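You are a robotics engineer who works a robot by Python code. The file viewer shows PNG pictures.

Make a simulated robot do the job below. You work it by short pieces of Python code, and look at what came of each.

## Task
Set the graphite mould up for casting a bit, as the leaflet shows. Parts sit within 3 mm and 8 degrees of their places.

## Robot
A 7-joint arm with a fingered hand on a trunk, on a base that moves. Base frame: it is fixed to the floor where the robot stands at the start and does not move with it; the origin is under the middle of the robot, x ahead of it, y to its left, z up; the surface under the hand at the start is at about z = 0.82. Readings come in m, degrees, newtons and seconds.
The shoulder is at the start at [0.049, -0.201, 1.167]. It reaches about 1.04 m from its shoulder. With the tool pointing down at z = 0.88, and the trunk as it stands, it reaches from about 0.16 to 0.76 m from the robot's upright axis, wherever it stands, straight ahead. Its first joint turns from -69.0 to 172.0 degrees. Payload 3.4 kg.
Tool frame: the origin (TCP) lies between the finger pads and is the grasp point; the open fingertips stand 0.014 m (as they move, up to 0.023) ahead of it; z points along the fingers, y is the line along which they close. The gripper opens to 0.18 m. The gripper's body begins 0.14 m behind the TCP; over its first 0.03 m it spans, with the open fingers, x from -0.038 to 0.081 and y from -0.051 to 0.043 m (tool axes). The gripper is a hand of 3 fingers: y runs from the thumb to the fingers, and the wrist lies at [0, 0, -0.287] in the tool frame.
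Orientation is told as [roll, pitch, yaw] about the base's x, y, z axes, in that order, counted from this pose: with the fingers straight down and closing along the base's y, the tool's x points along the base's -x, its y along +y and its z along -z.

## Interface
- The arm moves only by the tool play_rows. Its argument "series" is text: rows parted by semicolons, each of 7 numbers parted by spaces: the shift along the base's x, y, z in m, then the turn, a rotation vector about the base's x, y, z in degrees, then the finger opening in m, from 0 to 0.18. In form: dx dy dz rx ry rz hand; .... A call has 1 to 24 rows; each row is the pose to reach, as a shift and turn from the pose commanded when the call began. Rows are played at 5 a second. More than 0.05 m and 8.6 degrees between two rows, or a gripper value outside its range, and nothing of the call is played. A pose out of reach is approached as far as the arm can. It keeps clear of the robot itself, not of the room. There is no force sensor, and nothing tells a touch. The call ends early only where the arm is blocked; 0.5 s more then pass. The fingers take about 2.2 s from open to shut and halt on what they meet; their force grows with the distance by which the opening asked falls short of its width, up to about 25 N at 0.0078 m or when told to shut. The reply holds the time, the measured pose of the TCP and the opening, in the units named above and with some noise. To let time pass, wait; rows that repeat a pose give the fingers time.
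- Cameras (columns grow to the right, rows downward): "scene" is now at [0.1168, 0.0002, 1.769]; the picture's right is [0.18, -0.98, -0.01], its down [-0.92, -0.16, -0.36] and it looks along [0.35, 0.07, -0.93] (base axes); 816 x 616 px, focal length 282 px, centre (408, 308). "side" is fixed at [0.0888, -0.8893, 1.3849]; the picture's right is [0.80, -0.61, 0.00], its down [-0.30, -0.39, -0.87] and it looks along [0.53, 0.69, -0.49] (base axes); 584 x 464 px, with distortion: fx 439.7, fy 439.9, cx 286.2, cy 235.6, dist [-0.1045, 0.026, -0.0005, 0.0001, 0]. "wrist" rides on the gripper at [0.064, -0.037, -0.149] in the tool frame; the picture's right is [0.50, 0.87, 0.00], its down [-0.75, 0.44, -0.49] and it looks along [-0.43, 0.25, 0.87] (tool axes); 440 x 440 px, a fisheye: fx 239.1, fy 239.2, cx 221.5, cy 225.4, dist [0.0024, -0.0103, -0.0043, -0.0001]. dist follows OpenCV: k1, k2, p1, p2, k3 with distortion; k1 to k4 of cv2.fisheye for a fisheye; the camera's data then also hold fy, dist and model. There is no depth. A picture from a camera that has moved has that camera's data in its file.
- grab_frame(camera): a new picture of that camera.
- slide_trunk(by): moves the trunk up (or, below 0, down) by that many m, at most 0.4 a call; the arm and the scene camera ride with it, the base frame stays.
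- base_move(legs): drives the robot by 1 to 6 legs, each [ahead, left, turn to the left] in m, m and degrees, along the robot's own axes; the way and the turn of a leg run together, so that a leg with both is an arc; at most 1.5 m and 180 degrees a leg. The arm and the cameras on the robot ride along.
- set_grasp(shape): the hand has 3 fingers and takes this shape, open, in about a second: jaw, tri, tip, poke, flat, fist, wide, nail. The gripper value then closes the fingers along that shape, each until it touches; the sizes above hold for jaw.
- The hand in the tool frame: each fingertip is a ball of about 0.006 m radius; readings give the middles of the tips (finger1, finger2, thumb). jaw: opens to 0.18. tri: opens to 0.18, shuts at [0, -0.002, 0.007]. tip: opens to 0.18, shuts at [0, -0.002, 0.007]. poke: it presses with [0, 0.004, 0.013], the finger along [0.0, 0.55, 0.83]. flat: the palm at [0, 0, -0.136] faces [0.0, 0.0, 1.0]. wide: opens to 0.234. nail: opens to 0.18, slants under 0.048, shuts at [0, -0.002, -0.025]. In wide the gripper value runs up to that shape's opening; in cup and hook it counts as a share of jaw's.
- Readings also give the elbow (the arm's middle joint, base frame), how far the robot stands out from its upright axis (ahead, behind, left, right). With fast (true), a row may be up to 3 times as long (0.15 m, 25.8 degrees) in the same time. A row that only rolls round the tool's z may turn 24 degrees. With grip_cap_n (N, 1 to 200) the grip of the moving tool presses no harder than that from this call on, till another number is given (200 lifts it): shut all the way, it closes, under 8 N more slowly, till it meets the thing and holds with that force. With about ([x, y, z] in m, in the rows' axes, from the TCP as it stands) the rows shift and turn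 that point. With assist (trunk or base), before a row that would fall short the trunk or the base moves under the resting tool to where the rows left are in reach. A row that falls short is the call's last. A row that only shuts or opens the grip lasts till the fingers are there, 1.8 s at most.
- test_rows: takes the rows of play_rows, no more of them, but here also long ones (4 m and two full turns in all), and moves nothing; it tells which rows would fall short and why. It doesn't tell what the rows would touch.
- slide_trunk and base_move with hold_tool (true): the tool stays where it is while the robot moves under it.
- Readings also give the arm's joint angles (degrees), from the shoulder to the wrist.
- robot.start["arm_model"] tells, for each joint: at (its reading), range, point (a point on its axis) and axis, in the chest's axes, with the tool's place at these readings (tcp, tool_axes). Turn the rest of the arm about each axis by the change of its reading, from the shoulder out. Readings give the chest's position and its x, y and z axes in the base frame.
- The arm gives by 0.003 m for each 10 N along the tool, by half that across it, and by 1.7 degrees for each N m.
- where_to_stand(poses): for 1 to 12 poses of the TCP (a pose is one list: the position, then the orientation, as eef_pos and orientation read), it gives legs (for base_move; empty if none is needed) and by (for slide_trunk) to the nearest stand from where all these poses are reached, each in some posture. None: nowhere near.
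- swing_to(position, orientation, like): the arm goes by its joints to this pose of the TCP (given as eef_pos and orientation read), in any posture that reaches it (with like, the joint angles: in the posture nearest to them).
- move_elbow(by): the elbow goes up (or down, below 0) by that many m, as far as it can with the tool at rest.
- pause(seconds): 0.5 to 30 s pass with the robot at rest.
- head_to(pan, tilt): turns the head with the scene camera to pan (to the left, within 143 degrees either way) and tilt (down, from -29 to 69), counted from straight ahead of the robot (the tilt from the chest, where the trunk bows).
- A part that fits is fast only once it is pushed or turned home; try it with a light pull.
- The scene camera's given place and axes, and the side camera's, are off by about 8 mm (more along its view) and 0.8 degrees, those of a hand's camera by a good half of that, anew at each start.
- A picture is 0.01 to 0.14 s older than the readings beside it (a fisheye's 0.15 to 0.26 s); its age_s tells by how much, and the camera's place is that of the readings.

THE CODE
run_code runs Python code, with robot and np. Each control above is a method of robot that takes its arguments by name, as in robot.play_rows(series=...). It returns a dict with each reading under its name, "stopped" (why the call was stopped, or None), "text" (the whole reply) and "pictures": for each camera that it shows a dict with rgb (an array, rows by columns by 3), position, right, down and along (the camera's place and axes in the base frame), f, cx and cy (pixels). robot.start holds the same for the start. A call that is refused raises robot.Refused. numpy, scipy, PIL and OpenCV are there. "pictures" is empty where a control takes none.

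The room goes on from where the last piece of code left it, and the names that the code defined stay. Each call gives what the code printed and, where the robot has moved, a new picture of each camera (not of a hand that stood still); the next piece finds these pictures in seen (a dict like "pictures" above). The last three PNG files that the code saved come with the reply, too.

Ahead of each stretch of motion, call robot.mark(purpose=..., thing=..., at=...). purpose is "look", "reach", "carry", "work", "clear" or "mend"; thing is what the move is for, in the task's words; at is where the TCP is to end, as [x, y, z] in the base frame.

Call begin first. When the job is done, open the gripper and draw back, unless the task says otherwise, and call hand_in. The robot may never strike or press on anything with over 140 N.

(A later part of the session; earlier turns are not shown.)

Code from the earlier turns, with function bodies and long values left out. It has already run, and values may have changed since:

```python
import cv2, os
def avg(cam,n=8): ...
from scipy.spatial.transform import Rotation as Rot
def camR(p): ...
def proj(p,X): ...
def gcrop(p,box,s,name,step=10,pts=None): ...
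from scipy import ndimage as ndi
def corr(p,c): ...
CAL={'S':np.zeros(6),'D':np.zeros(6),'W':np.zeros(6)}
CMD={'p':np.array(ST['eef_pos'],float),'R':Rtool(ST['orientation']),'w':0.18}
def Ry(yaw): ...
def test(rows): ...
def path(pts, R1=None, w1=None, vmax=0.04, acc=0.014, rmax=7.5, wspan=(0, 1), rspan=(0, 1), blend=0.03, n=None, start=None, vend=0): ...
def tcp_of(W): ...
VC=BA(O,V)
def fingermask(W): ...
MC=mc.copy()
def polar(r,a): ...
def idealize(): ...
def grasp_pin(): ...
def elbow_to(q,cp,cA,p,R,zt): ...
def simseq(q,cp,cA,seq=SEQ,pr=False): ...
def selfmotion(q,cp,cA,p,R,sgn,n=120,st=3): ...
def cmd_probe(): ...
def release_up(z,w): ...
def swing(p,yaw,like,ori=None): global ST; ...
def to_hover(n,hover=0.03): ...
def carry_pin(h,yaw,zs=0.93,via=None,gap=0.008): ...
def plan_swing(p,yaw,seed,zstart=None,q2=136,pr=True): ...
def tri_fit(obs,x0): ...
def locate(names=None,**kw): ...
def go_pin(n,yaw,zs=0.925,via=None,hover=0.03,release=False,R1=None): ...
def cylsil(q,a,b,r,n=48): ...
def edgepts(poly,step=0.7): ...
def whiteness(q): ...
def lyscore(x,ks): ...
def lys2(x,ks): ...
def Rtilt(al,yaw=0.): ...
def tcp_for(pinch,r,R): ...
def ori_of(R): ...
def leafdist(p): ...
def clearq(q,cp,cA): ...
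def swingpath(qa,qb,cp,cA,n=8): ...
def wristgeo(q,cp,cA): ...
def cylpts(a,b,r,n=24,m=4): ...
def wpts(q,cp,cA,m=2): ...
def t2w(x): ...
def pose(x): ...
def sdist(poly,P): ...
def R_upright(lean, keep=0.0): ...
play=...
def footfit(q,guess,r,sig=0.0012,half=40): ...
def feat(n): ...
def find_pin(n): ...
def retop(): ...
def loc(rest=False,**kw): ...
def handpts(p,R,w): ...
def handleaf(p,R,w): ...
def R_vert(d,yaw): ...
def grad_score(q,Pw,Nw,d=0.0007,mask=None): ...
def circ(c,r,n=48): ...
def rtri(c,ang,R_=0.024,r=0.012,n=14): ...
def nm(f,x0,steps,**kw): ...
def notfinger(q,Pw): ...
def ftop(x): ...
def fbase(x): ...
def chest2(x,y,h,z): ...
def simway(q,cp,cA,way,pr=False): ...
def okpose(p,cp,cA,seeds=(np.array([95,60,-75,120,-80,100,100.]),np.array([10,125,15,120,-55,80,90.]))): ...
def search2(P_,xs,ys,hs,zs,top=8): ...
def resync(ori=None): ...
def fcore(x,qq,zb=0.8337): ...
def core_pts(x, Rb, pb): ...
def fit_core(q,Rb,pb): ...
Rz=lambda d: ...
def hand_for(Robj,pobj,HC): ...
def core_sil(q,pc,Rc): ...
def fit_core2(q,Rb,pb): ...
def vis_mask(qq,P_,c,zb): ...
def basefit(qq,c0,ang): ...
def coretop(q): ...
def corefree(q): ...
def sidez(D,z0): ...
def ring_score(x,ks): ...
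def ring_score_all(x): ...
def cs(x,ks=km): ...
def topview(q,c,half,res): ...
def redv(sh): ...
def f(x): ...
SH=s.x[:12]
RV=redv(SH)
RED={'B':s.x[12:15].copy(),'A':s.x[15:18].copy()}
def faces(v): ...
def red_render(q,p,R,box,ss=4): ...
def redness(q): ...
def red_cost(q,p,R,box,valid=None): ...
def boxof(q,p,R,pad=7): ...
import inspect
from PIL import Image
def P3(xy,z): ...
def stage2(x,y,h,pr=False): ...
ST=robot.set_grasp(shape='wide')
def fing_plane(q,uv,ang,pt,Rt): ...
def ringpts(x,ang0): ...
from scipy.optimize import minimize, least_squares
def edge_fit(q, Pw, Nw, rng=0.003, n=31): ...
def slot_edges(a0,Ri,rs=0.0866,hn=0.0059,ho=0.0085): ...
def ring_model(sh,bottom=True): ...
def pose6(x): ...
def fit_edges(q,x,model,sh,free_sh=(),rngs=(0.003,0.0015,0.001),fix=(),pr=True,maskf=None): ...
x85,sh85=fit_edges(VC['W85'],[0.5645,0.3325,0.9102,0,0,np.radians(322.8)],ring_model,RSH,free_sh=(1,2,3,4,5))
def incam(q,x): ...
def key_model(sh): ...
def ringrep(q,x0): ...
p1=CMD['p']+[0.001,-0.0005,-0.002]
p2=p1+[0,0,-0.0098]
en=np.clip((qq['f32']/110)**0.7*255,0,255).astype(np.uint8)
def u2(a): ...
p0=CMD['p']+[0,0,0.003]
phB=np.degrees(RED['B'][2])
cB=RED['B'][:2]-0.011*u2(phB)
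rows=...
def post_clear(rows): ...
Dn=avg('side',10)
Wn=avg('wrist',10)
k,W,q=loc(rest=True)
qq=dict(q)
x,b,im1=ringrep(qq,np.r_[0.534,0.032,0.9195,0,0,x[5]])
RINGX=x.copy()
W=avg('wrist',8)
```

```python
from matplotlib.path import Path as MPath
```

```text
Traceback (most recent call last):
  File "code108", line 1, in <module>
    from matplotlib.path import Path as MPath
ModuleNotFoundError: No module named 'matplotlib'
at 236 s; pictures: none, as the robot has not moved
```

```python
def red_verts(sh):
    hw,tp,dt,du,dl,H,Hc,Hl,Hr,lr,wn,wr=sh; V={}
    for s,n in ((1,'+'),(-1,'-')):
        f=lambda d,z:np.array([-d,s*(hw-tp*d),z])
        V.update({'TO'+n:f(0,H),'TI'+n:f(dt,H),'CH'+n:f(du,Hc),'LG'+n:f(du,Hl),'LI'+n:f(dl,Hl),'BI'+n:f(dl,0),'BO'+n:f(0,0),
          'RT'+n:np.array([lr,s*wr,Hr]),'RN'+n:np.array([0,s*wn,Hr]),'RB'+n:np.array([lr,s*wr,0]),'NB'+n:np.array([0,s*wn,0])})
    return V
EDG=[(a+s,b+s) for s in '+-' for a,b in (('TO','TI'),('TI','CH'),('CH','LG'),('LG','LI'),('LI','BI'),('BI','BO'),('BO','TO'),('RT','RN'),('RT','RB'),('RB','NB'),('NB','BO'),('RN','NB'))]+[(a+'+',a+'-') for a in ('TO','TI','CH','LI','BI','RT','RB','RN')]
def red_inside(X,sh,e=0.00025):
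    hw,tp,dt,du,dl,H,Hc,Hl,Hr,lr,wn,wr=sh; x,y,z=X[...,0],np.abs(X[...,1]),X[...,2]
    side=(y<hw+tp*x-e)&(x<-e)&(z>e)
    body=side&(x>-du+e)&(z<H-e)&((z-Hc)<(x+du)*(H-Hc)/(du-dt)-1.6*e)
    return body|(side&(x>-dl+e)&(z<Hl-e))|((x>-e*2)&(x<lr-e)&(y<wn+(wr-wn)*x/lr-e)&(z>e)&(z<Hr-e))
def red_samples(sh,sh0):
    V=red_verts(sh); V0=red_verts(sh0); P=[];T=[];L=[]
    for j,(a,b) in enumerate(EDG):
        n=max(1,int(np.linalg.norm(V0[a]-V0[b])/0.003)); d=V[b]-V[a]
        for u in (np.arange(n)+1)/(n+1): P.append(V[a]+d*u); T.append(d/np.linalg.norm(d)); L.append(j)
    return np.array(P),np.array(T),np.array(L)
def red_obs(q,t,R,sh,rg,mask=None):
    P,T,L=red_samples(sh,SH); cam=(q['position']-t)@R; d=cam-P; d/=np.linalg.norm(d,axis=1)[:,None]
    vis=~red_inside(P[:,None,:]+np.arange(0.0008,0.08,0.0004)[None,:,None]*d[:,None,:],sh).any(1)
    a=proj(q,t+P@R.T); tn=proj(q,t+(P+T*1e-4)@R.T)-a; ln=np.linalg.norm(tn,axis=1); tn/=ln[:,None]; nn=np.c_[tn[:,1],-tn[:,0]]
    s=np.linspace(-rg,rg,25); uv=a[:,None,:]+s[None,:,None]*nn[:,None,:]
    g=np.stack([ndi.map_coordinates(q['f32'][:,:,c],[uv[...,1],uv[...,0]],order=3,mode='nearest') for c in range(3)],-1)
    dd=np.linalg.norm(np.gradient(g,axis=1),axis=2)/(s[1]-s[0]); i=dd.argmax(1); k=np.arange(len(P)); ok=vis&(i>0)&(i<24)&(dd[k,i]>4); i=np.clip(i,1,23)
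    A,B,C=dd[k,i-1],dd[k,i],dd[k,i+1]; off=s[i]+np.clip(0.5*(A-C)/np.minimum(A-2*B+C,-1e-9),-1,1)*(s[1]-s[0])
    # drop samples that lie next to another visible edge
    D=np.linalg.norm(a[:,None]-a[None],axis=2); par=np.abs(tn@tn.T)>0.85
    ok&=~((D<2.6)&par&(L[:,None]!=L[None])&vis[None]).any(1)
    if mask is not None:
        ui=np.clip(a.round().astype(int),0,np.array(mask.shape[::-1])-1); ok&=~mask[ui[:,1],ui[:,0]]
    return a+off[:,None]*nn,nn,np.clip(B/12,0.3,1)*ok,vis
def tealmask(q,it=2):
    a=q['f32']; return ndi.binary_dilation(ndi.binary_opening((a[:,:,1]>a[:,:,0]*1.2)&(a[:,:,2]>a[:,:,0]*1.1)),iterations=it)
def red_fit(q,x,sh=None,fix=(),free_sh=(),rgs=(3,2,1.5,1.2),prior=None,pr=True,mask=None):
    x=np.array(x,float); sh=np.array(SH if sh is None else sh,float); fs=list(free_sh); fx=[i for i in range(6) if i not in fix]; m=tealmask(q) if mask is None else mask
    for rg in rgs:
        t,R=pose6(x); uv,nn,wt,vis=red_obs(q,t,R,sh,rg,m)
        def res(z):
            x2=x.copy(); x2[fx]=z[:len(fx)]; s2=sh.copy(); s2[fs]=z[len(fx):]; t,R=pose6(x2); P,_,_=red_samples(s2,SH)
            r=((proj(q,t+P@R.T)-uv)*nn).sum(1)*wt
            return r if prior is None else np.r_[r,prior(x2)]
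        s_=least_squares(res,np.r_[x[fx],sh[fs]],loss='soft_l1',f_scale=0.25,x_scale=np.r_[np.array([1e-3]*3+[2e-2]*3)[fx],[1e-3]*len(fs)])
        x[fx]=s_.x[:len(fx)]; sh[fs]=s_.x[len(fx):]
    n=len(wt)
    if pr: print('pos',x[:3].round(4),'tilt',np.degrees(x[3:5]).round(2),'yaw',np.degrees(x[5]).round(2),'n',(wt>0).sum(),'res',np.median(np.abs(s_.fun[:n][wt>0])).round(2),sh.round(4) if fs else '')
    return x,sh
def red_draw(q,x,sh=None,pad=14,s=10,gain=1.3):
    sh=SH if sh is None else sh; t,R=pose6(x); _,_,wt,vis=red_obs(q,t,R,sh,1.2); P,_,_=red_samples(sh,SH); uv=proj(q,t+P@R.T); c=(uv.min(0)+uv.max(0))/2; h=int((uv.max(0)-uv.min(0)).max()/2+pad); c=c.round().astype(int)
    return gcrop(np.clip(q['f32']*gain,0,255).astype('uint8'),(c[0]-h,c[1]-h,c[0]+h,c[1]+h),s,None,step=0,pts=uv[vis])
q=VC['Bh']
def red_coarse(q,x,sc=(0.002,0.002,0.05)):
    box=boxof(q,*pose6(x),pad=14); f=lambda z:red_cost(q,np.array([z[0],z[1],x[2]]),Rz(np.degrees(z[2])),box)
    z0=np.array([x[0],x[1],x[5]]); s_=minimize(f,z0,method='Nelder-Mead',options=dict(initial_simplex=np.vstack([z0,z0+np.diag(sc)]),xatol=1e-4,fatol=0.02)); z=s_.x
    return np.array([z[0],z[1],x[2],0,0,z[2]])
xB=red_coarse(q,np.r_[RED['B'][:2],0.8197,0,0,RED['B'][2]]); print(xB,np.degrees(xB[5]))
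xB,_=red_fit(q,xB,fix=(2,3,4))
xB2,sh2=red_fit(q,xB,fix=(2,3,4),free_sh=(0,1,2,4,5,8,9,10,11))
xB3,_=red_fit(q,xB)
Image.fromarray(red_draw(q,xB)).save('a.png'); Image.fromarray(red_draw(q,xB2,sh2)).save('b.png')
```

```text
[ 0.7367 -0.2738  0.8197  0.      0.      3.3642] 192.75265696553456
pos [ 0.7366 -0.2736  0.8197] tilt [0. 0.] yaw 191.76 n 122 res 0.16 
pos [ 0.7365 -0.2738  0.8197] tilt [0. 0.] yaw 192.06 n 118 res 0.11 [0.0136 0.1937 0.0204 0.0243 0.0337 0.0656 0.0594 0.033  0.0483 0.0107 0.0045 0.0081]
pos [ 0.7365 -0.2742  0.8212] tilt [-0.22  0.  ] yaw 191.96 n 120 res 0.12
at 236 s; pictures: a.png, b.png
```

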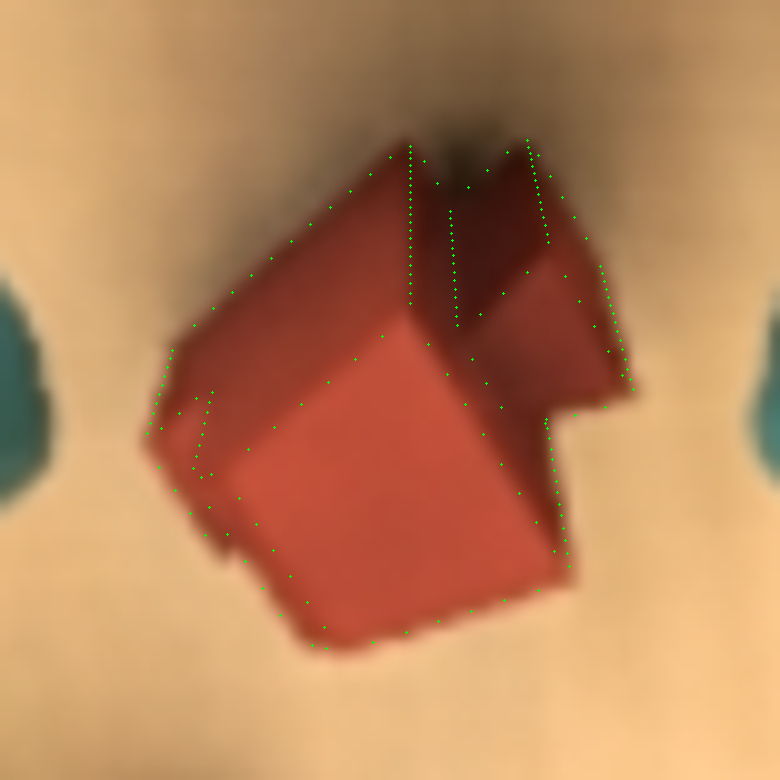

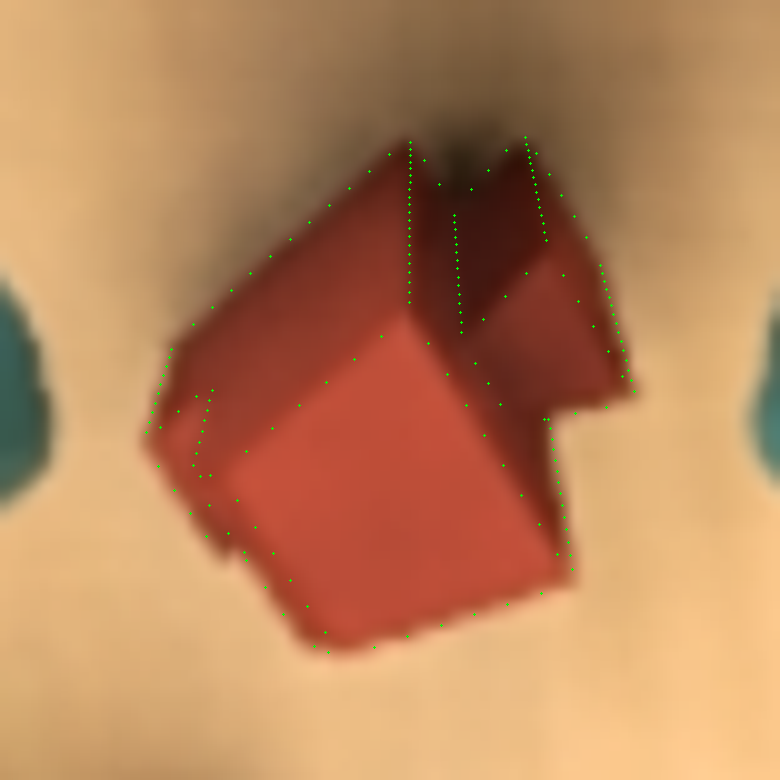

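```python
SH2=sh2.copy(); SH2[5]=0.0652; SH2[8]=0.048
def red_grip(xb,delta,z=0.8852,d=0.0113):
    ph=np.degrees(xb[5]); off=CMD['p'][:2]-np.array(ST['eef_pos'][:2])
    g=np.r_[xb[:2]-d*u2(ph)+0.6*off,z]; R=Ry(ph+delta)
    robot.mark(purpose='reach',thing='red block',at=[float(v) for v in g])
    rows=path([P3(g,z+0.015),g],R,0.05,blend=0.006,vmax=0.014,acc=0.008,rspan=(0,0.8))
    rows+=[(g,R,0.0)]
    return play(rows,grip_cap_n=14)
r=red_grip(xB2,-150); print(ST['fingertips'])
W=avg('wrist',8); q=VC['Bg']=corr(W,CAL['W'])
xg,_=red_fit(q,xB2,SH2)
Image.fromarray(red_draw(q,xg,SH2,pad=25,s=9)).save('a.png')
```

```text
t 239.8 pos [0.7482, -0.2721, 0.8854] ori [0.3, -0.2, 42.0] w 0.0222 q [82.7, 75.5, -85.1, 83.9, -92.0, 84.8, 68.3] base [0.1477, 0.0962, 12.1] stopped None
   err mm [ 0.1 -0.6  0.2] deg [ 0.36  0.05 -0.06]
[[0.0132, 0.0088, 0.0056], [-0.0156, 0.0099, 0.0055], [0.0005, -0.0144, 0.0071]]
pos [ 0.7362 -0.2756  0.8203] tilt [-2.46 -0.13] yaw 192.3 n 61 res 0.14
at 240 s; pictures: scene, wrist, side, a.png
```

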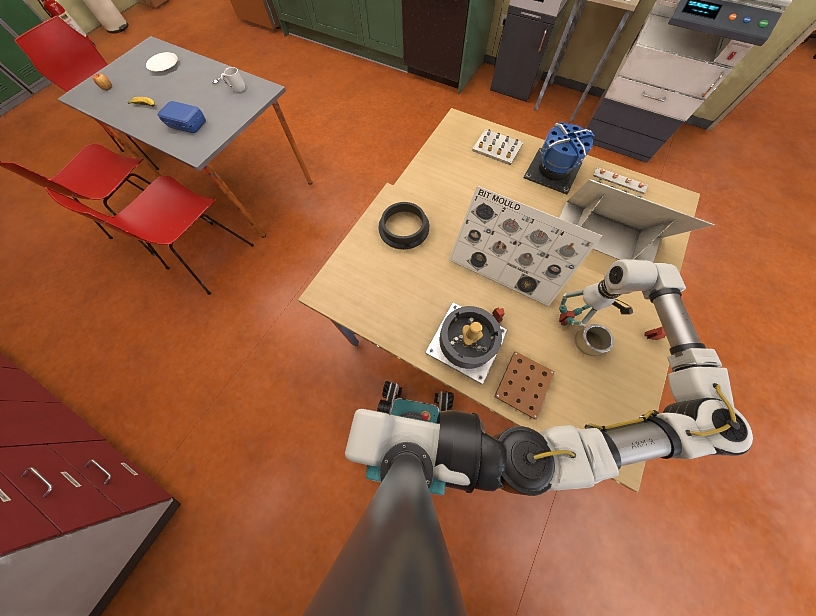

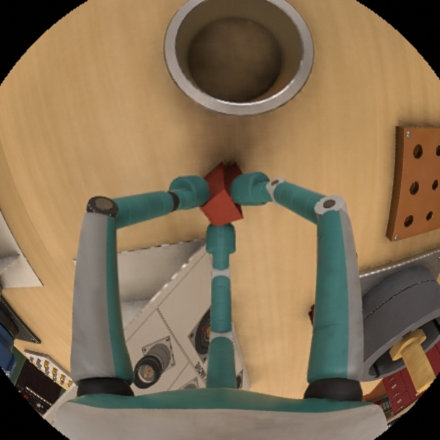

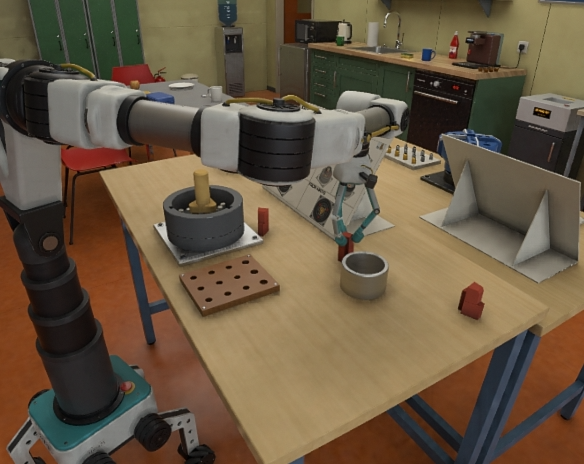

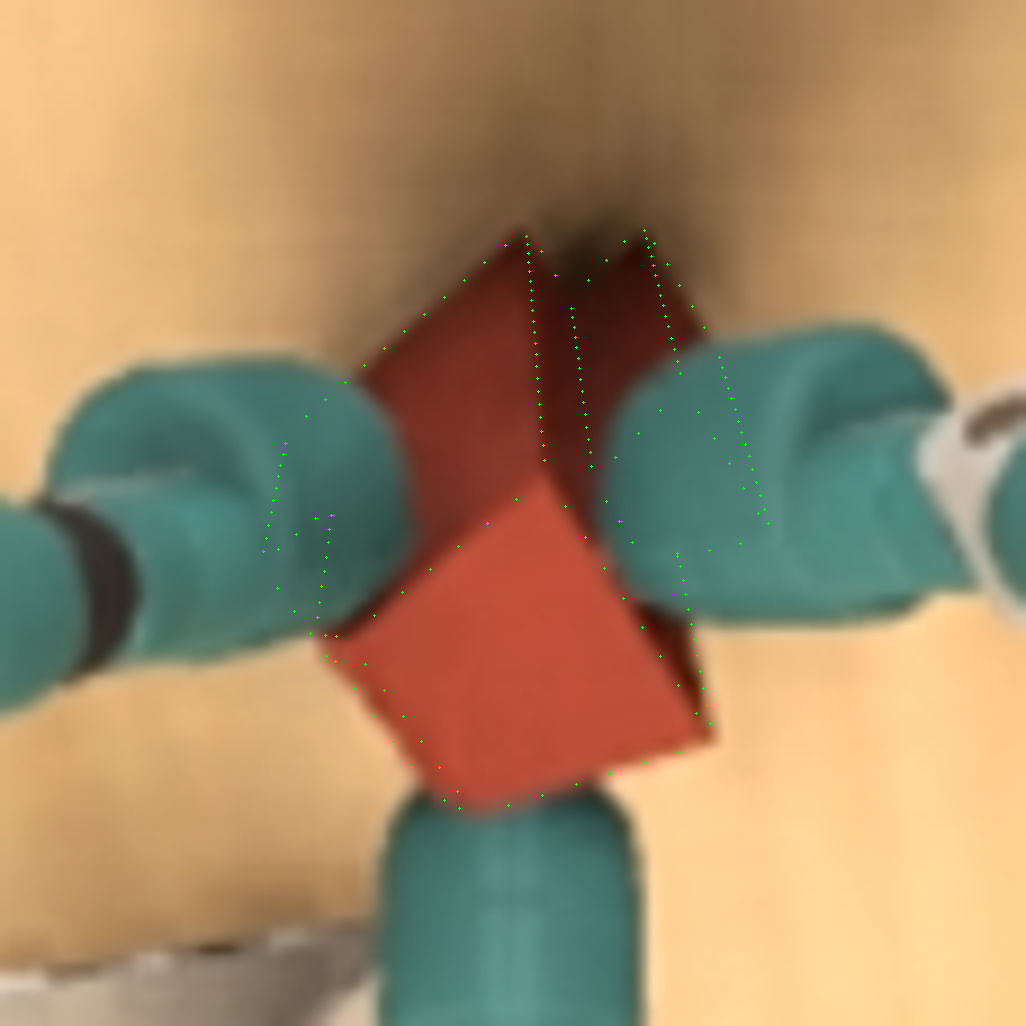

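```python
for i in range(3):
    f=robot.grab_frame(camera='wrist'); print(f.get('eef_pos'),f['pictures']['wrist']['position'],f['pictures']['wrist']['along'])
```

```text
None [ 0.7251 -0.3437  1.0312] [ 0.1521  0.4727 -0.868 ]
None [ 0.7251 -0.3437  1.0312] [ 0.1521  0.4727 -0.868 ]
None [ 0.7251 -0.3437  1.0312] [ 0.1521  0.4727 -0.868 ]
at 240 s; pictures: none, as the robot has not moved
```

```python
def inhand(W,x):
    pt,Rt=tcp_of(W)[:2]; t,R=pose6(x); return Rt.T@(t-pt),Rt.T@R
HC=inhand(W,xg); print(HC[0],Rot.from_matrix(HC[1]).as_euler('xyz',degrees=True))
OFF=np.array([-0.0015,0.0,-0.0003]); RC=RINGX[:2].copy(); R0S=0.075
def red_target(ph,z): return np.r_[RC+R0S*u2(ph),z],Rz(ph)
pt_,Rt_=red_target(293.07,0.931); ph_,Rh_=hand_for(Rt_,pt_,HC); ph_=ph_-OFF; print(ph_,ori_of(Rh_))
robot.mark(purpose='carry',thing='red block',at=[float(ph_[0]),float(ph_[1]),0.935])
p0=CMD['p']
rows=path([P3(p0,0.96),P3((p0+ph_)/2+[0.01,-0.01,0],1.02),P3(ph_,1.025),ph_],Rh_,blend=[0.04,0.08,0.02],vmax=0.034,acc=0.011,rspan=(0.12,0.88))
print(len(rows),post_clear(rows),min(handleaf(*r_) for r_ in rows)); test(rows)
for p_,R_,w_ in rows[-9:]:
    bb=p_+R_@HC[0]; print(round(np.linalg.norm(bb[:2]-RC),3),bb[2].round(3))
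r=play(rows); print(ST['fingertips'])
W=avg('wrist',10); q=VC['Bc']=corr(W,CAL['W'])
gcrop(np.clip(W['f32']*1.6,0,255).astype('uint8'),(140,110,300,270),7,'a.png',step=20)
```

```text
[0.01   0.005  0.0639] [-177.2873    0.4445   29.7297]
[ 0.5633 -0.0262  0.9953] [2.136060062631432, -1.7305588041804272, 142.7568913012207]
23 0.03147680203337686 0.06764333723841348
every row is in reach
fingertips at the last pose, as now bent (base frame): [[0.568, -0.041, 0.989], [0.545, -0.025, 0.99], [0.571, -0.015, 0.988]]
0.172 0.958
0.152 0.959
0.132 0.959
0.111 0.96
0.09 0.96
0.077 0.953
0.076 0.941
0.076 0.934
0.076 0.931
t 245.1 pos [0.5627, -0.0262, 0.9955] ori [2.0, -2.1, 142.6] w 0.0215 q [95.7, 61.8, -82.9, 121.7, -81.6, 98.7, 20.2] base [0.1478, 0.0961, 12.1] stopped None
   err mm [-0.6 -0.   0.2] deg [ 0.33  0.21 -0.16]
[[0.0115, 0.0072, 0.0054], [-0.0148, 0.009, 0.0072], [0.0003, -0.014, 0.0059]]
at 245 s; pictures: scene, wrist, side, a.png
```

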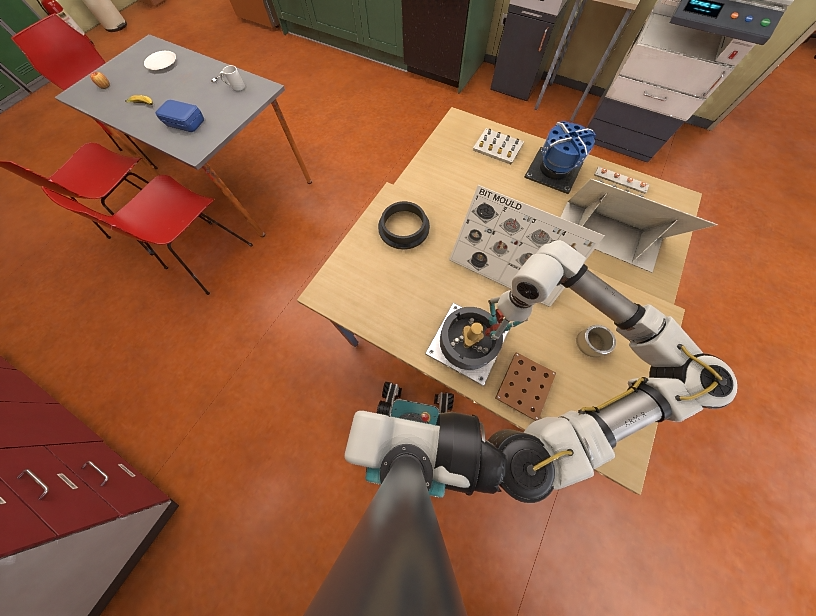

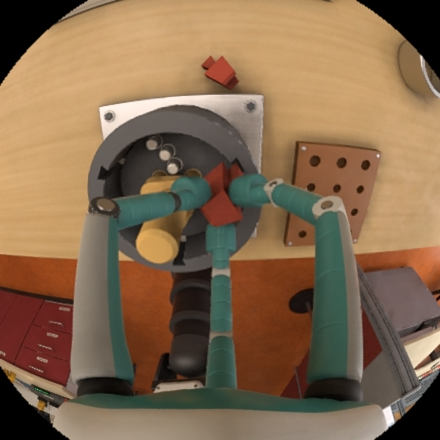

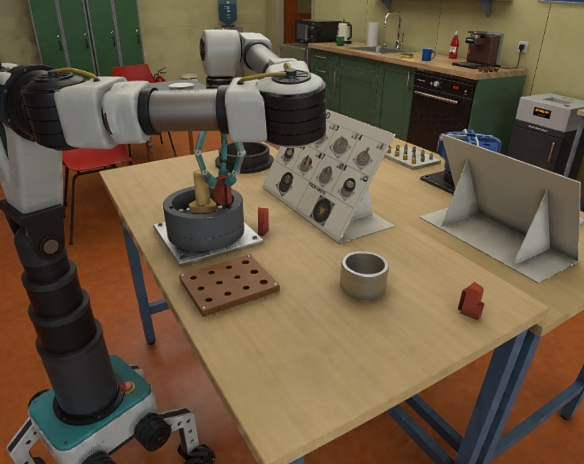

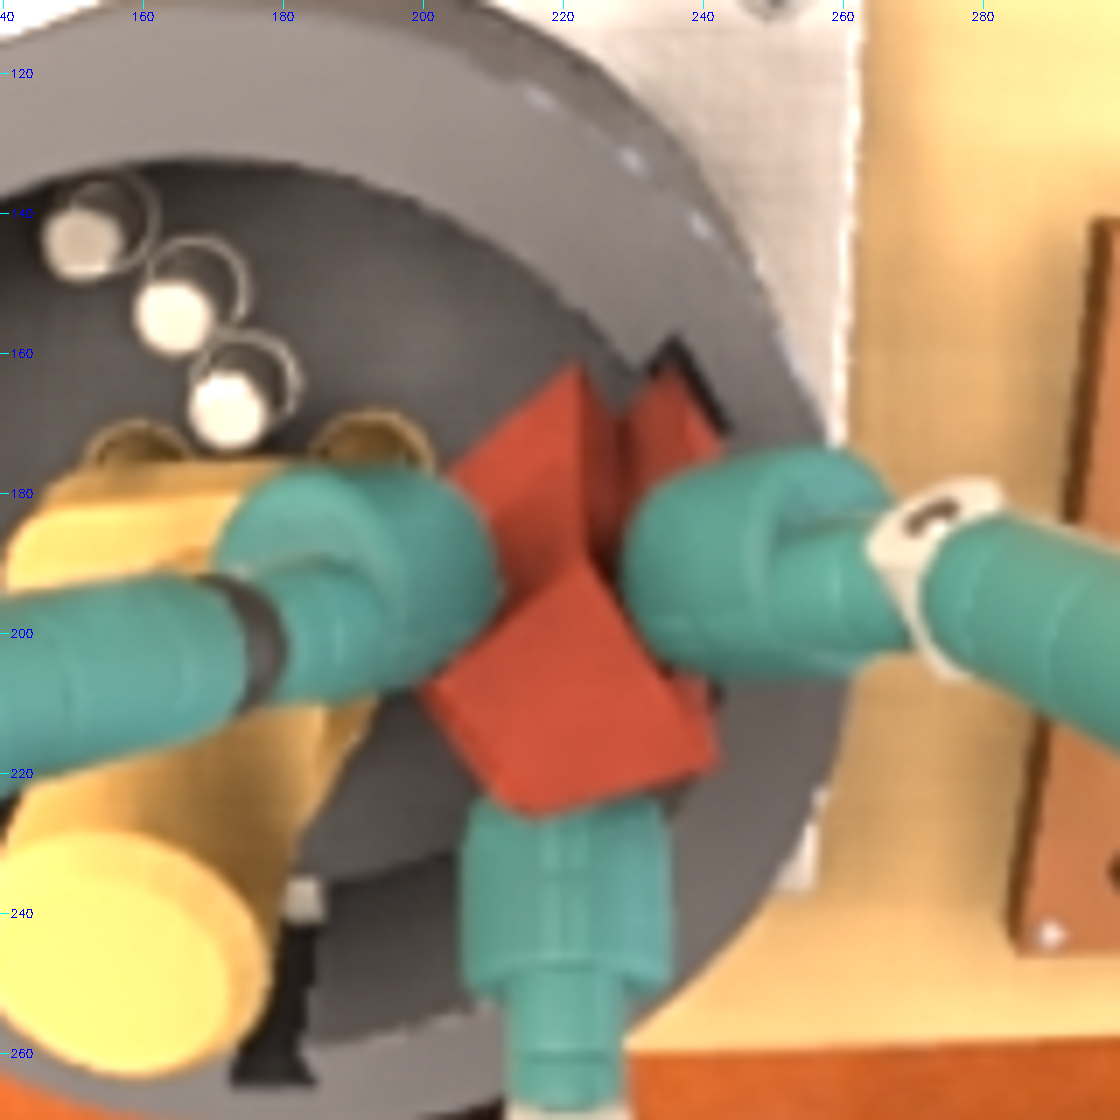

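```python
def occl(q):
    if 'oc' not in q:
        a=q['f32']; red=(a[:,:,0]-a[:,:,1])/(a[:,:,0]+8)>0.42; gold=((a[:,:,0]-a[:,:,2])/(a[:,:,0]+8)>0.56)&~red
        q['oc']=ndi.binary_dilation(ndi.binary_opening(red|gold),iterations=2)|tealmask(q,3)|fingermask(q)
    return q['oc']
def ring_mask(q,Pw):
    uv=np.clip(np.round(proj(q,Pw)).astype(int),0,439); return ~occl(q)[uv[:,1],uv[:,0]]
def ring_top(s): return ring_model(s,False)
def insitu(W,xb0,ph,zr=0.9200,q=None,pr=True):
    q=q or corr(W,CAL['W']); q.pop('oc',None)
    xr,_=fit_edges(q,[RC[0],RC[1],zr,0,0,np.radians(293.07)],ring_top,RSH2,fix=(2,3,4),maskf=ring_mask,rngs=(0.003,0.0015,0.001,0.001),pr=pr)
    xb,_=red_fit(q,xb0,SH2,pr=pr); t,R=pose6(xb); a=np.degrees(xr[5])-293.07+ph; e=u2(a); n=u2(a+90); d=(t+R@[0.005,0,0])[:2]-xr[:2]
    print('rib: radial %.1f tangential %.1f mm, above ring %.1f, yaw %.2f, tilt (x,y)'%((d@e-0.005)*1000,d@n*1000,(t[2]-xr[2])*1000,(np.degrees(xb[5])-a+180)%360-180),np.degrees(xb[3:5]).round(2))
    P,_,_=ring_top(RSH2); tr,Rr=pose6(xr); Pr,_,_=red_samples(SH2,SH); vis=red_obs(q,t,R,SH2,1.2)[3]
    gcrop(np.clip(q['f32']*1.6,0,255).astype('uint8'),(180,130,270,230),11,'a.png',step=20,pts=proj(q,np.r_[tr+P@Rr.T,t+Pr[vis]@R.T]))
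    return xr,xb
def x_from(W,HC):
    pt,Rt=tcp_of(W)[:2]; R=Rt@HC[1]; yaw=np.arctan2(R[1,0],R[0,0]); rv=Rot.from_matrix(R@Rz(np.degrees(yaw)).T).as_rotvec(); return np.r_[pt+Rt@HC[0],rv[:2],yaw+rv[2]]
RSH2=sh85.copy()
xr,xb=insitu(W,x_from(W,HC),293.07)
print(inhand(W,xb)[0],Rot.from_matrix(inhand(W,xb)[1]).as_euler('xyz',degrees=True))
k,W2,q2=loc(rest=True)
xr2,xb2=insitu(W,xb,293.07,q=dict(q2,f32=W['f32']))
fit_edges(dict(q2,f32=W['f32']),xr2,ring_top,RSH2,fix=(),maskf=ring_mask)
```

```text
pos [0.5363 0.0307 0.92  ] tilt [0. 0.] yaw 293.74 sh [0.0984 0.0773 0.0536 0.0863 0.006  0.0088] res [0.23, 0.26, None, 0.32] 132
pos [ 0.5662 -0.0375  0.9329] tilt [-0.43  0.04] yaw -67.16 n 69 res 0.19 
rib: radial 74.5 tangential -0.1 mm, above ring 12.9, yaw -0.91, tilt (x,y) [-0.43  0.04]
[0.0101 0.0051 0.0626] [-177.5344    1.1315   29.8861]
W87 n 8 med res 0.11 bad [] tcp [ 0.5631 -0.0252  0.9954] -cmd [-0.1  1.   0.2] -read [ 0.4  1.  -0.1] rot [ 0.31  0.34 -0.28]
pos [0.5352 0.0322 0.92  ] tilt [0. 0.] yaw 293.7 sh [0.0984 0.0773 0.0536 0.0863 0.006  0.0088] res [0.23, 0.32, None, 0.19] 124
pos [ 0.5683 -0.0371  0.9375] tilt [-0.95 -0.15] yaw -63.34 n 58 res 0.21 
rib: radial 76.8 tangential 2.6 mm, above ring 17.5, yaw 2.96, tilt (x,y) [-0.95 -0.15]
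pos [0.5354 0.0312 0.9217] tilt [0.56 0.04] yaw 292.88 sh [0.0984 0.0773 0.0536 0.0863 0.006  0.0088] res [0.2, 0.22, None, 0.24] 161
at 245 s; pictures: a.png
```

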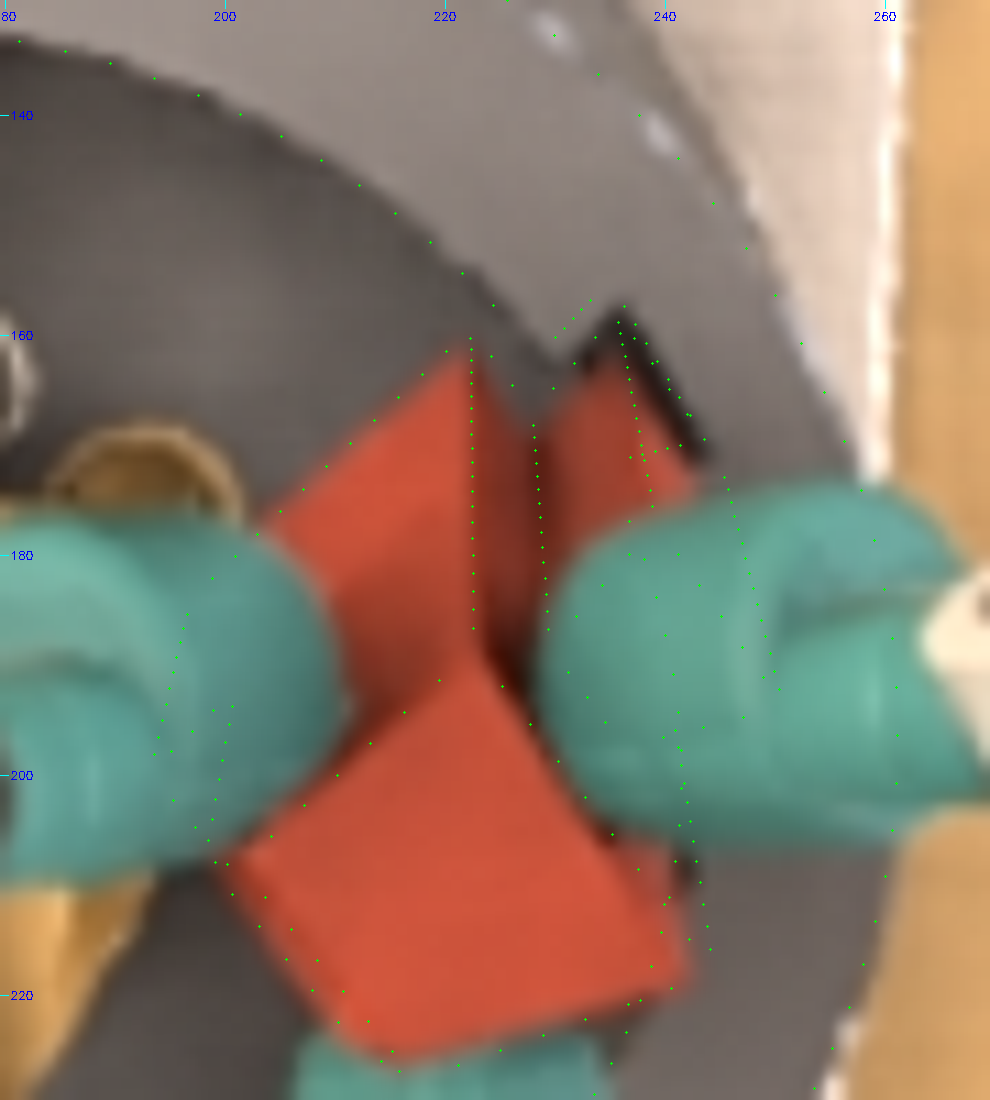

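```python
RSH2=sh85*1.008
def x_fromq(q,HCc):
    C=camR(q); R=C.T@HCc[1]; yaw=np.arctan2(R[1,0],R[0,0]); rv=Rot.from_matrix(R@Rz(np.degrees(yaw)).T).as_rotvec(); return np.r_[q['position']+C.T@HCc[0],rv[:2],yaw+rv[2]]
def insitu(q,HCc,ph,zr=0.9200,box=(195,135,260,200),name='a.png',zb=None):
    q.pop('oc',None)
    xr,_=fit_edges(q,[RC[0],RC[1],zr,0,0,np.radians(293.07)],ring_top,RSH2,fix=(2,3,4,5),maskf=ring_mask,rngs=(0.003,0.002),pr=False)
    xr,_=fit_edges(q,xr,ring_top,RSH2,fix=(3,4),maskf=ring_mask,rngs=(0.002,0.001,0.001))
    x0=x_fromq(q,HCc); zb=x0[2] if zb is None else zb
    xb,_=red_fit(q,x0,SH2,rgs=(1.5,1.2,1.2),prior=lambda x:[(x[2]-zb)/0.0005]); t,R=pose6(xb); a=np.degrees(xr[5])-293.07+ph; e=u2(a); n=u2(a+90); d=(t+R@[0.005,0,0])[:2]-xr[:2]
    out=np.array([(d@e-0.005)*1000,d@n*1000,(t[2]-xr[2])*1000,(np.degrees(xb[5])-a+180)%360-180])
    print('rib: radial %.1f tangential %.1f mm, above ring %.1f, yaw %.2f, tilt (x,y)'%tuple(out),np.degrees(xb[3:5]).round(2))
    P,_,_=ring_top(RSH2); tr,Rr=pose6(xr); Pr,_,_=red_samples(SH2,SH); vis=red_obs(q,t,R,SH2,1.2)[3]
    s=1000/(box[2]-box[0]); im=gcrop(np.clip(q['f32']*1.6,0,255).astype('uint8'),box,s,None,step=10)
    for pts,col in ((tr+P@Rr.T,(0,255,255)),(t+Pr[vis]@R.T,(0,255,0))):
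        for u,v in proj(q,pts): cv2.circle(im,(int((u-box[0]+.5)*s),int((v-box[1]+.5)*s)),2,col,-1)
    # rib foot dropped on the ring's top
    V=red_verts(SH2); F=t+np.array([V[k] for k in ('BO+','NB+','RB+','RB-','NB-','BO-')])@R.T; F[:,2]=xr[2]
    cv2.polylines(im,[((proj(q,F)-box[:2]+.5)*s).astype(np.int32)],False,(255,255,0),1)
    Image.fromarray(im).save(name)
    return xr,xb,out
qg=VC['Bg']; xg2,_=red_fit(qg,xg,SH2,prior=lambda x:[(x[2]-0.8202)/0.0003]); HCc=incam(qg,xg2)
qq=dict(q2,f32=W['f32'])
xr,xb,out=insitu(qq,HCc,293.07); print(HCc[0],incam(qq,xb)[0])
```

```text
pos [ 0.7362 -0.2756  0.8202] tilt [-2.48 -0.12] yaw 192.3 n 61 res 0.14 
pos [0.5346 0.0319 0.92  ] tilt [0. 0.] yaw 292.93 sh [0.0992 0.078  0.0541 0.087  0.0061 0.0088] res [0.2, 0.22, None, 0.24] 160
pos [ 0.5643 -0.0357  0.9313] tilt [-0.53  0.03] yaw -67.4 n 71 res 0.21 
rib: radial 73.9 tangential 1.0 mm, above ring 11.3, yaw -0.33, tilt (x,y) [-0.53  0.03]
[ 0.0074 -0.0502  0.2234] [ 0.0075 -0.0499  0.2235]
at 245 s; pictures: a.png
```

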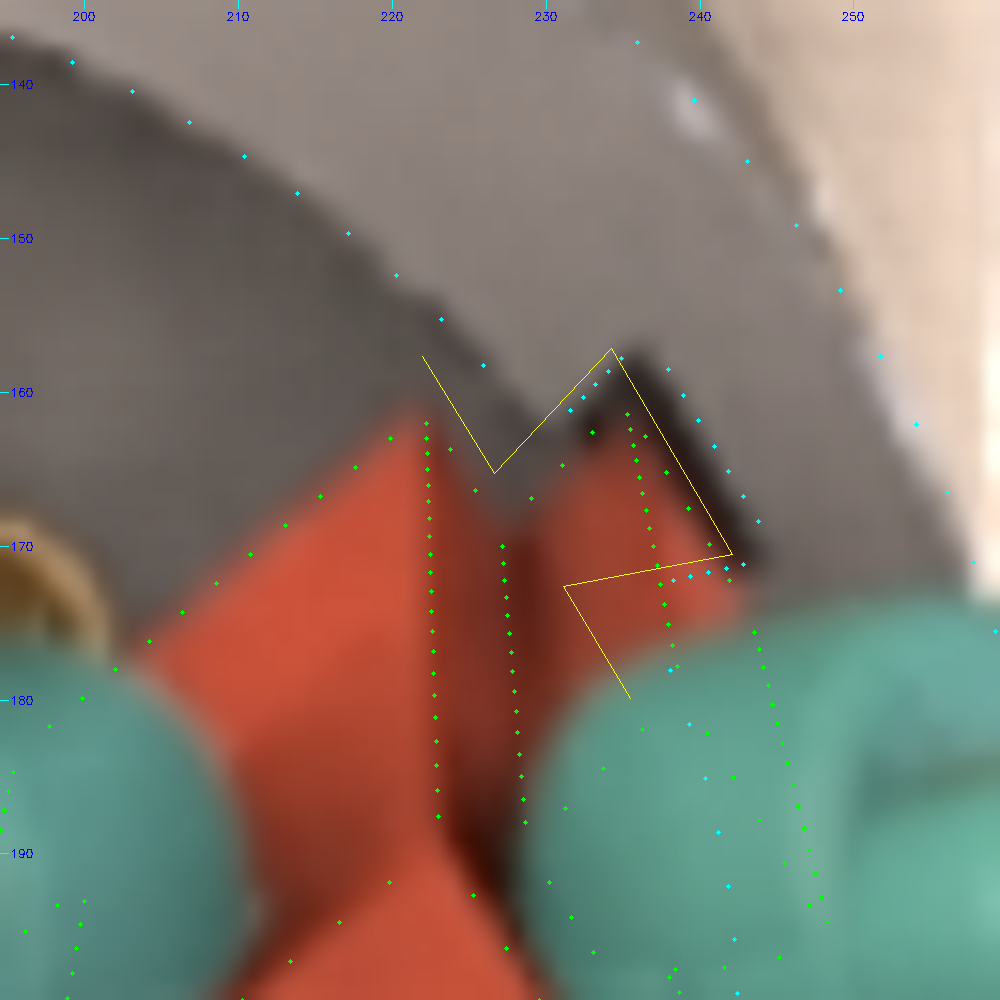

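```python
R0T=75.6
def red_corr(out,xb,ph,above,ktilt=0.7):
    d=np.r_[((R0T-out[0])*u2(ph)-out[1]*u2(ph+90))/1000,(above-out[2])/1000]
    Rc=Rot.from_rotvec([-xb[3]*ktilt,-xb[4]*ktilt,-np.radians(out[3])*ktilt]).as_matrix(); lev=-CMD['R']@HC[0]-np.r_[0.005*u2(ph),0]
    return CMD['p']+d+(Rc-np.eye(3))@lev,Rc@CMD['R']
def look(ph,**kw):
    global HCc
    Wn=avg('wrist',10); k,W2,q2=loc(rest=True); qq=dict(q2,f32=Wn['f32']); qq.pop('fm',None)
    xr,xb,out=insitu(qq,HCc,ph,**kw); print('incam',HCc[0],incam(qq,xb)[0]); return qq,xr,xb,out
p1,R1=red_corr(out,xb,293.07,3.0); print(p1-CMD['p'])
robot.mark(purpose='carry',thing='red block',at=[float(p1[0]),float(p1[1]),0.936])
r=play(path([p1],R1,n=3))
qq,xr,xb,out=look(293.07)
```

```text
[-0.0003 -0.0024 -0.0082]
t 246.2 pos [0.5629, -0.0284, 0.9861] ori [2.0, -2.1, 142.6] w 0.0215 q [94.8, 62.4, -83.2, 122.2, -82.5, 98.1, 19.8] base [0.1477, 0.0962, 12.1] stopped None
   err mm [-0.   0.2 -1. ] deg [-0.04  0.24 -0.39]
W88 n 8 med res 0.06 bad [] tcp [ 0.5626 -0.0277  0.9876] -cmd [-0.4  0.9  0.5] -read [-0.3  0.7  1.5] rot [-0.14  0.41 -0.53]
pos [0.5346 0.0321 0.9201] tilt [0. 0.] yaw 292.99 sh [0.0992 0.078  0.0541 0.087  0.0061 0.0088] res [0.13, 0.27, None, 0.37] 155
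pos [ 0.5631 -0.038   0.9235] tilt [-0.22  0.45] yaw -68.04 n 65 res 0.18 
rib: radial 75.6 tangential -1.2 mm, above ring 3.3, yaw -1.03, tilt (x,y) [-0.22  0.45]
incam [ 0.0074 -0.0502  0.2234] [ 0.0072 -0.0494  0.2238]
at 246 s; pictures: scene, wrist, side, a.png
```

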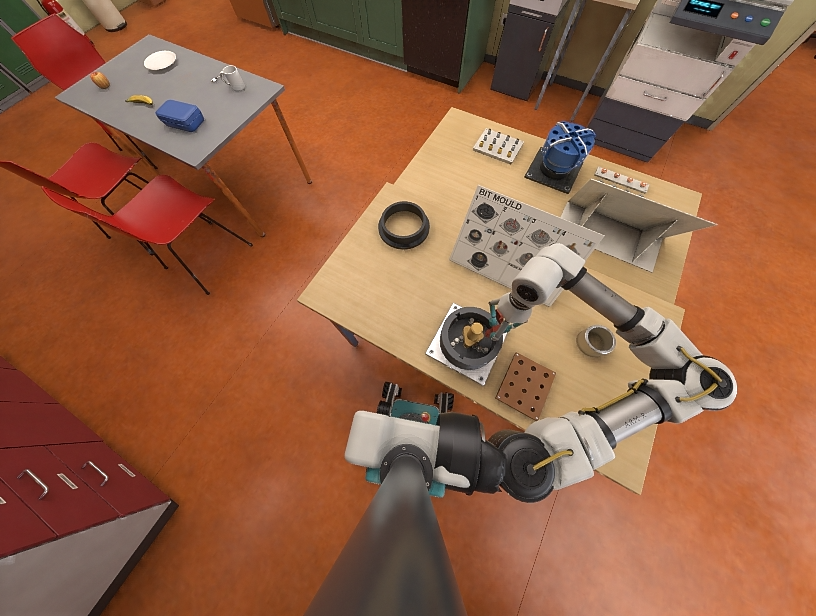

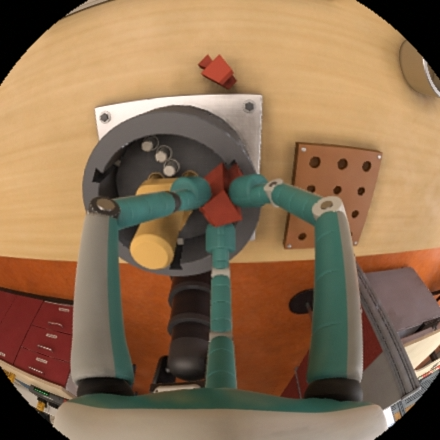

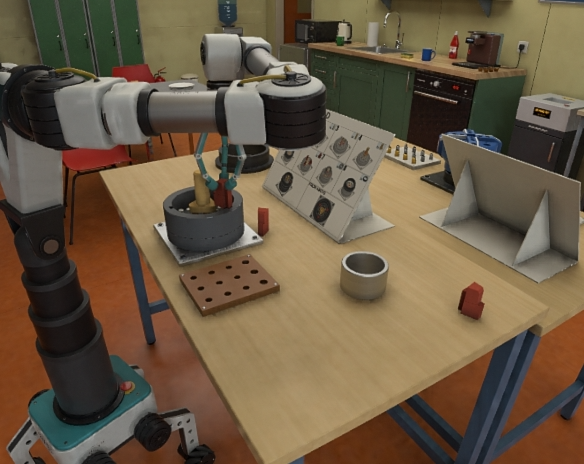

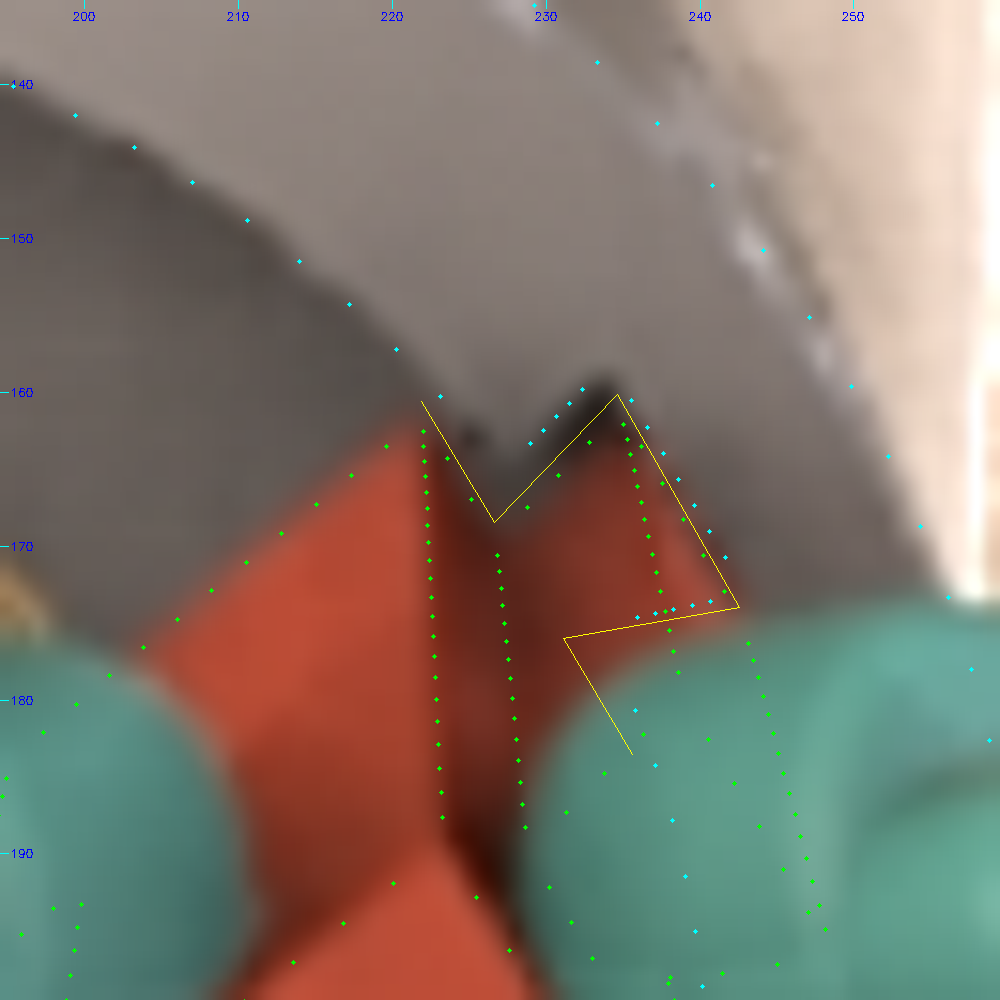

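```python
ph=293.07
d=np.r_[(-0.25*u2(ph)+0.7*u2(ph+90))/1000,0]; R1=Rz(0.5)@CMD['R']; p0=CMD['p']+d
robot.mark(purpose='carry',thing='red block',at=[float(p0[0]),float(p0[1]),0.935])
rows=[(p0+[0,0,z],R1,0.0) for z in (-0.0005,-0.002,-0.004,-0.0065,-0.009)]
r=play(rows); print(ST['fingertips'])
qq,xr,xb,out=look(ph)
```

```text
t 247.5 pos [0.5637, -0.0279, 0.9778] ori [2.0, -2.2, 143.1] w 0.0215 q [93.8, 62.5, -83.6, 122.2, -83.5, 97.2, 19.1] base [0.1477, 0.0962, 12.1] stopped None
   err mm [ 0.2  0.2 -0.3] deg [ 0.02  0.32 -0.39]
[[0.0115, 0.0072, 0.0054], [-0.0157, 0.0091, 0.0056], [0.0003, -0.014, 0.0059]]
W89 n 8 med res 0.12 bad [] tcp [ 0.5629 -0.0275  0.9798] -cmd [-0.6  0.6  1.7] -read [-0.8  0.4  2. ] rot [-0.11  0.46 -0.51]
pos [0.5345 0.0321 0.9197] tilt [0. 0.] yaw 293.14 sh [0.0992 0.078  0.0541 0.087  0.0061 0.0088] res [0.19, 0.23, None, 0.4] 148
pos [ 0.5637 -0.0377  0.9157] tilt [-0.19  0.26] yaw -67.62 n 65 res 0.17 
rib: radial 75.7 tangential -0.6 mm, above ring -4.1, yaw -0.76, tilt (x,y) [-0.19  0.26]
incam [ 0.0074 -0.0502  0.2234] [ 0.0072 -0.0496  0.2237]
at 248 s; pictures: scene, wrist, side, a.png
```

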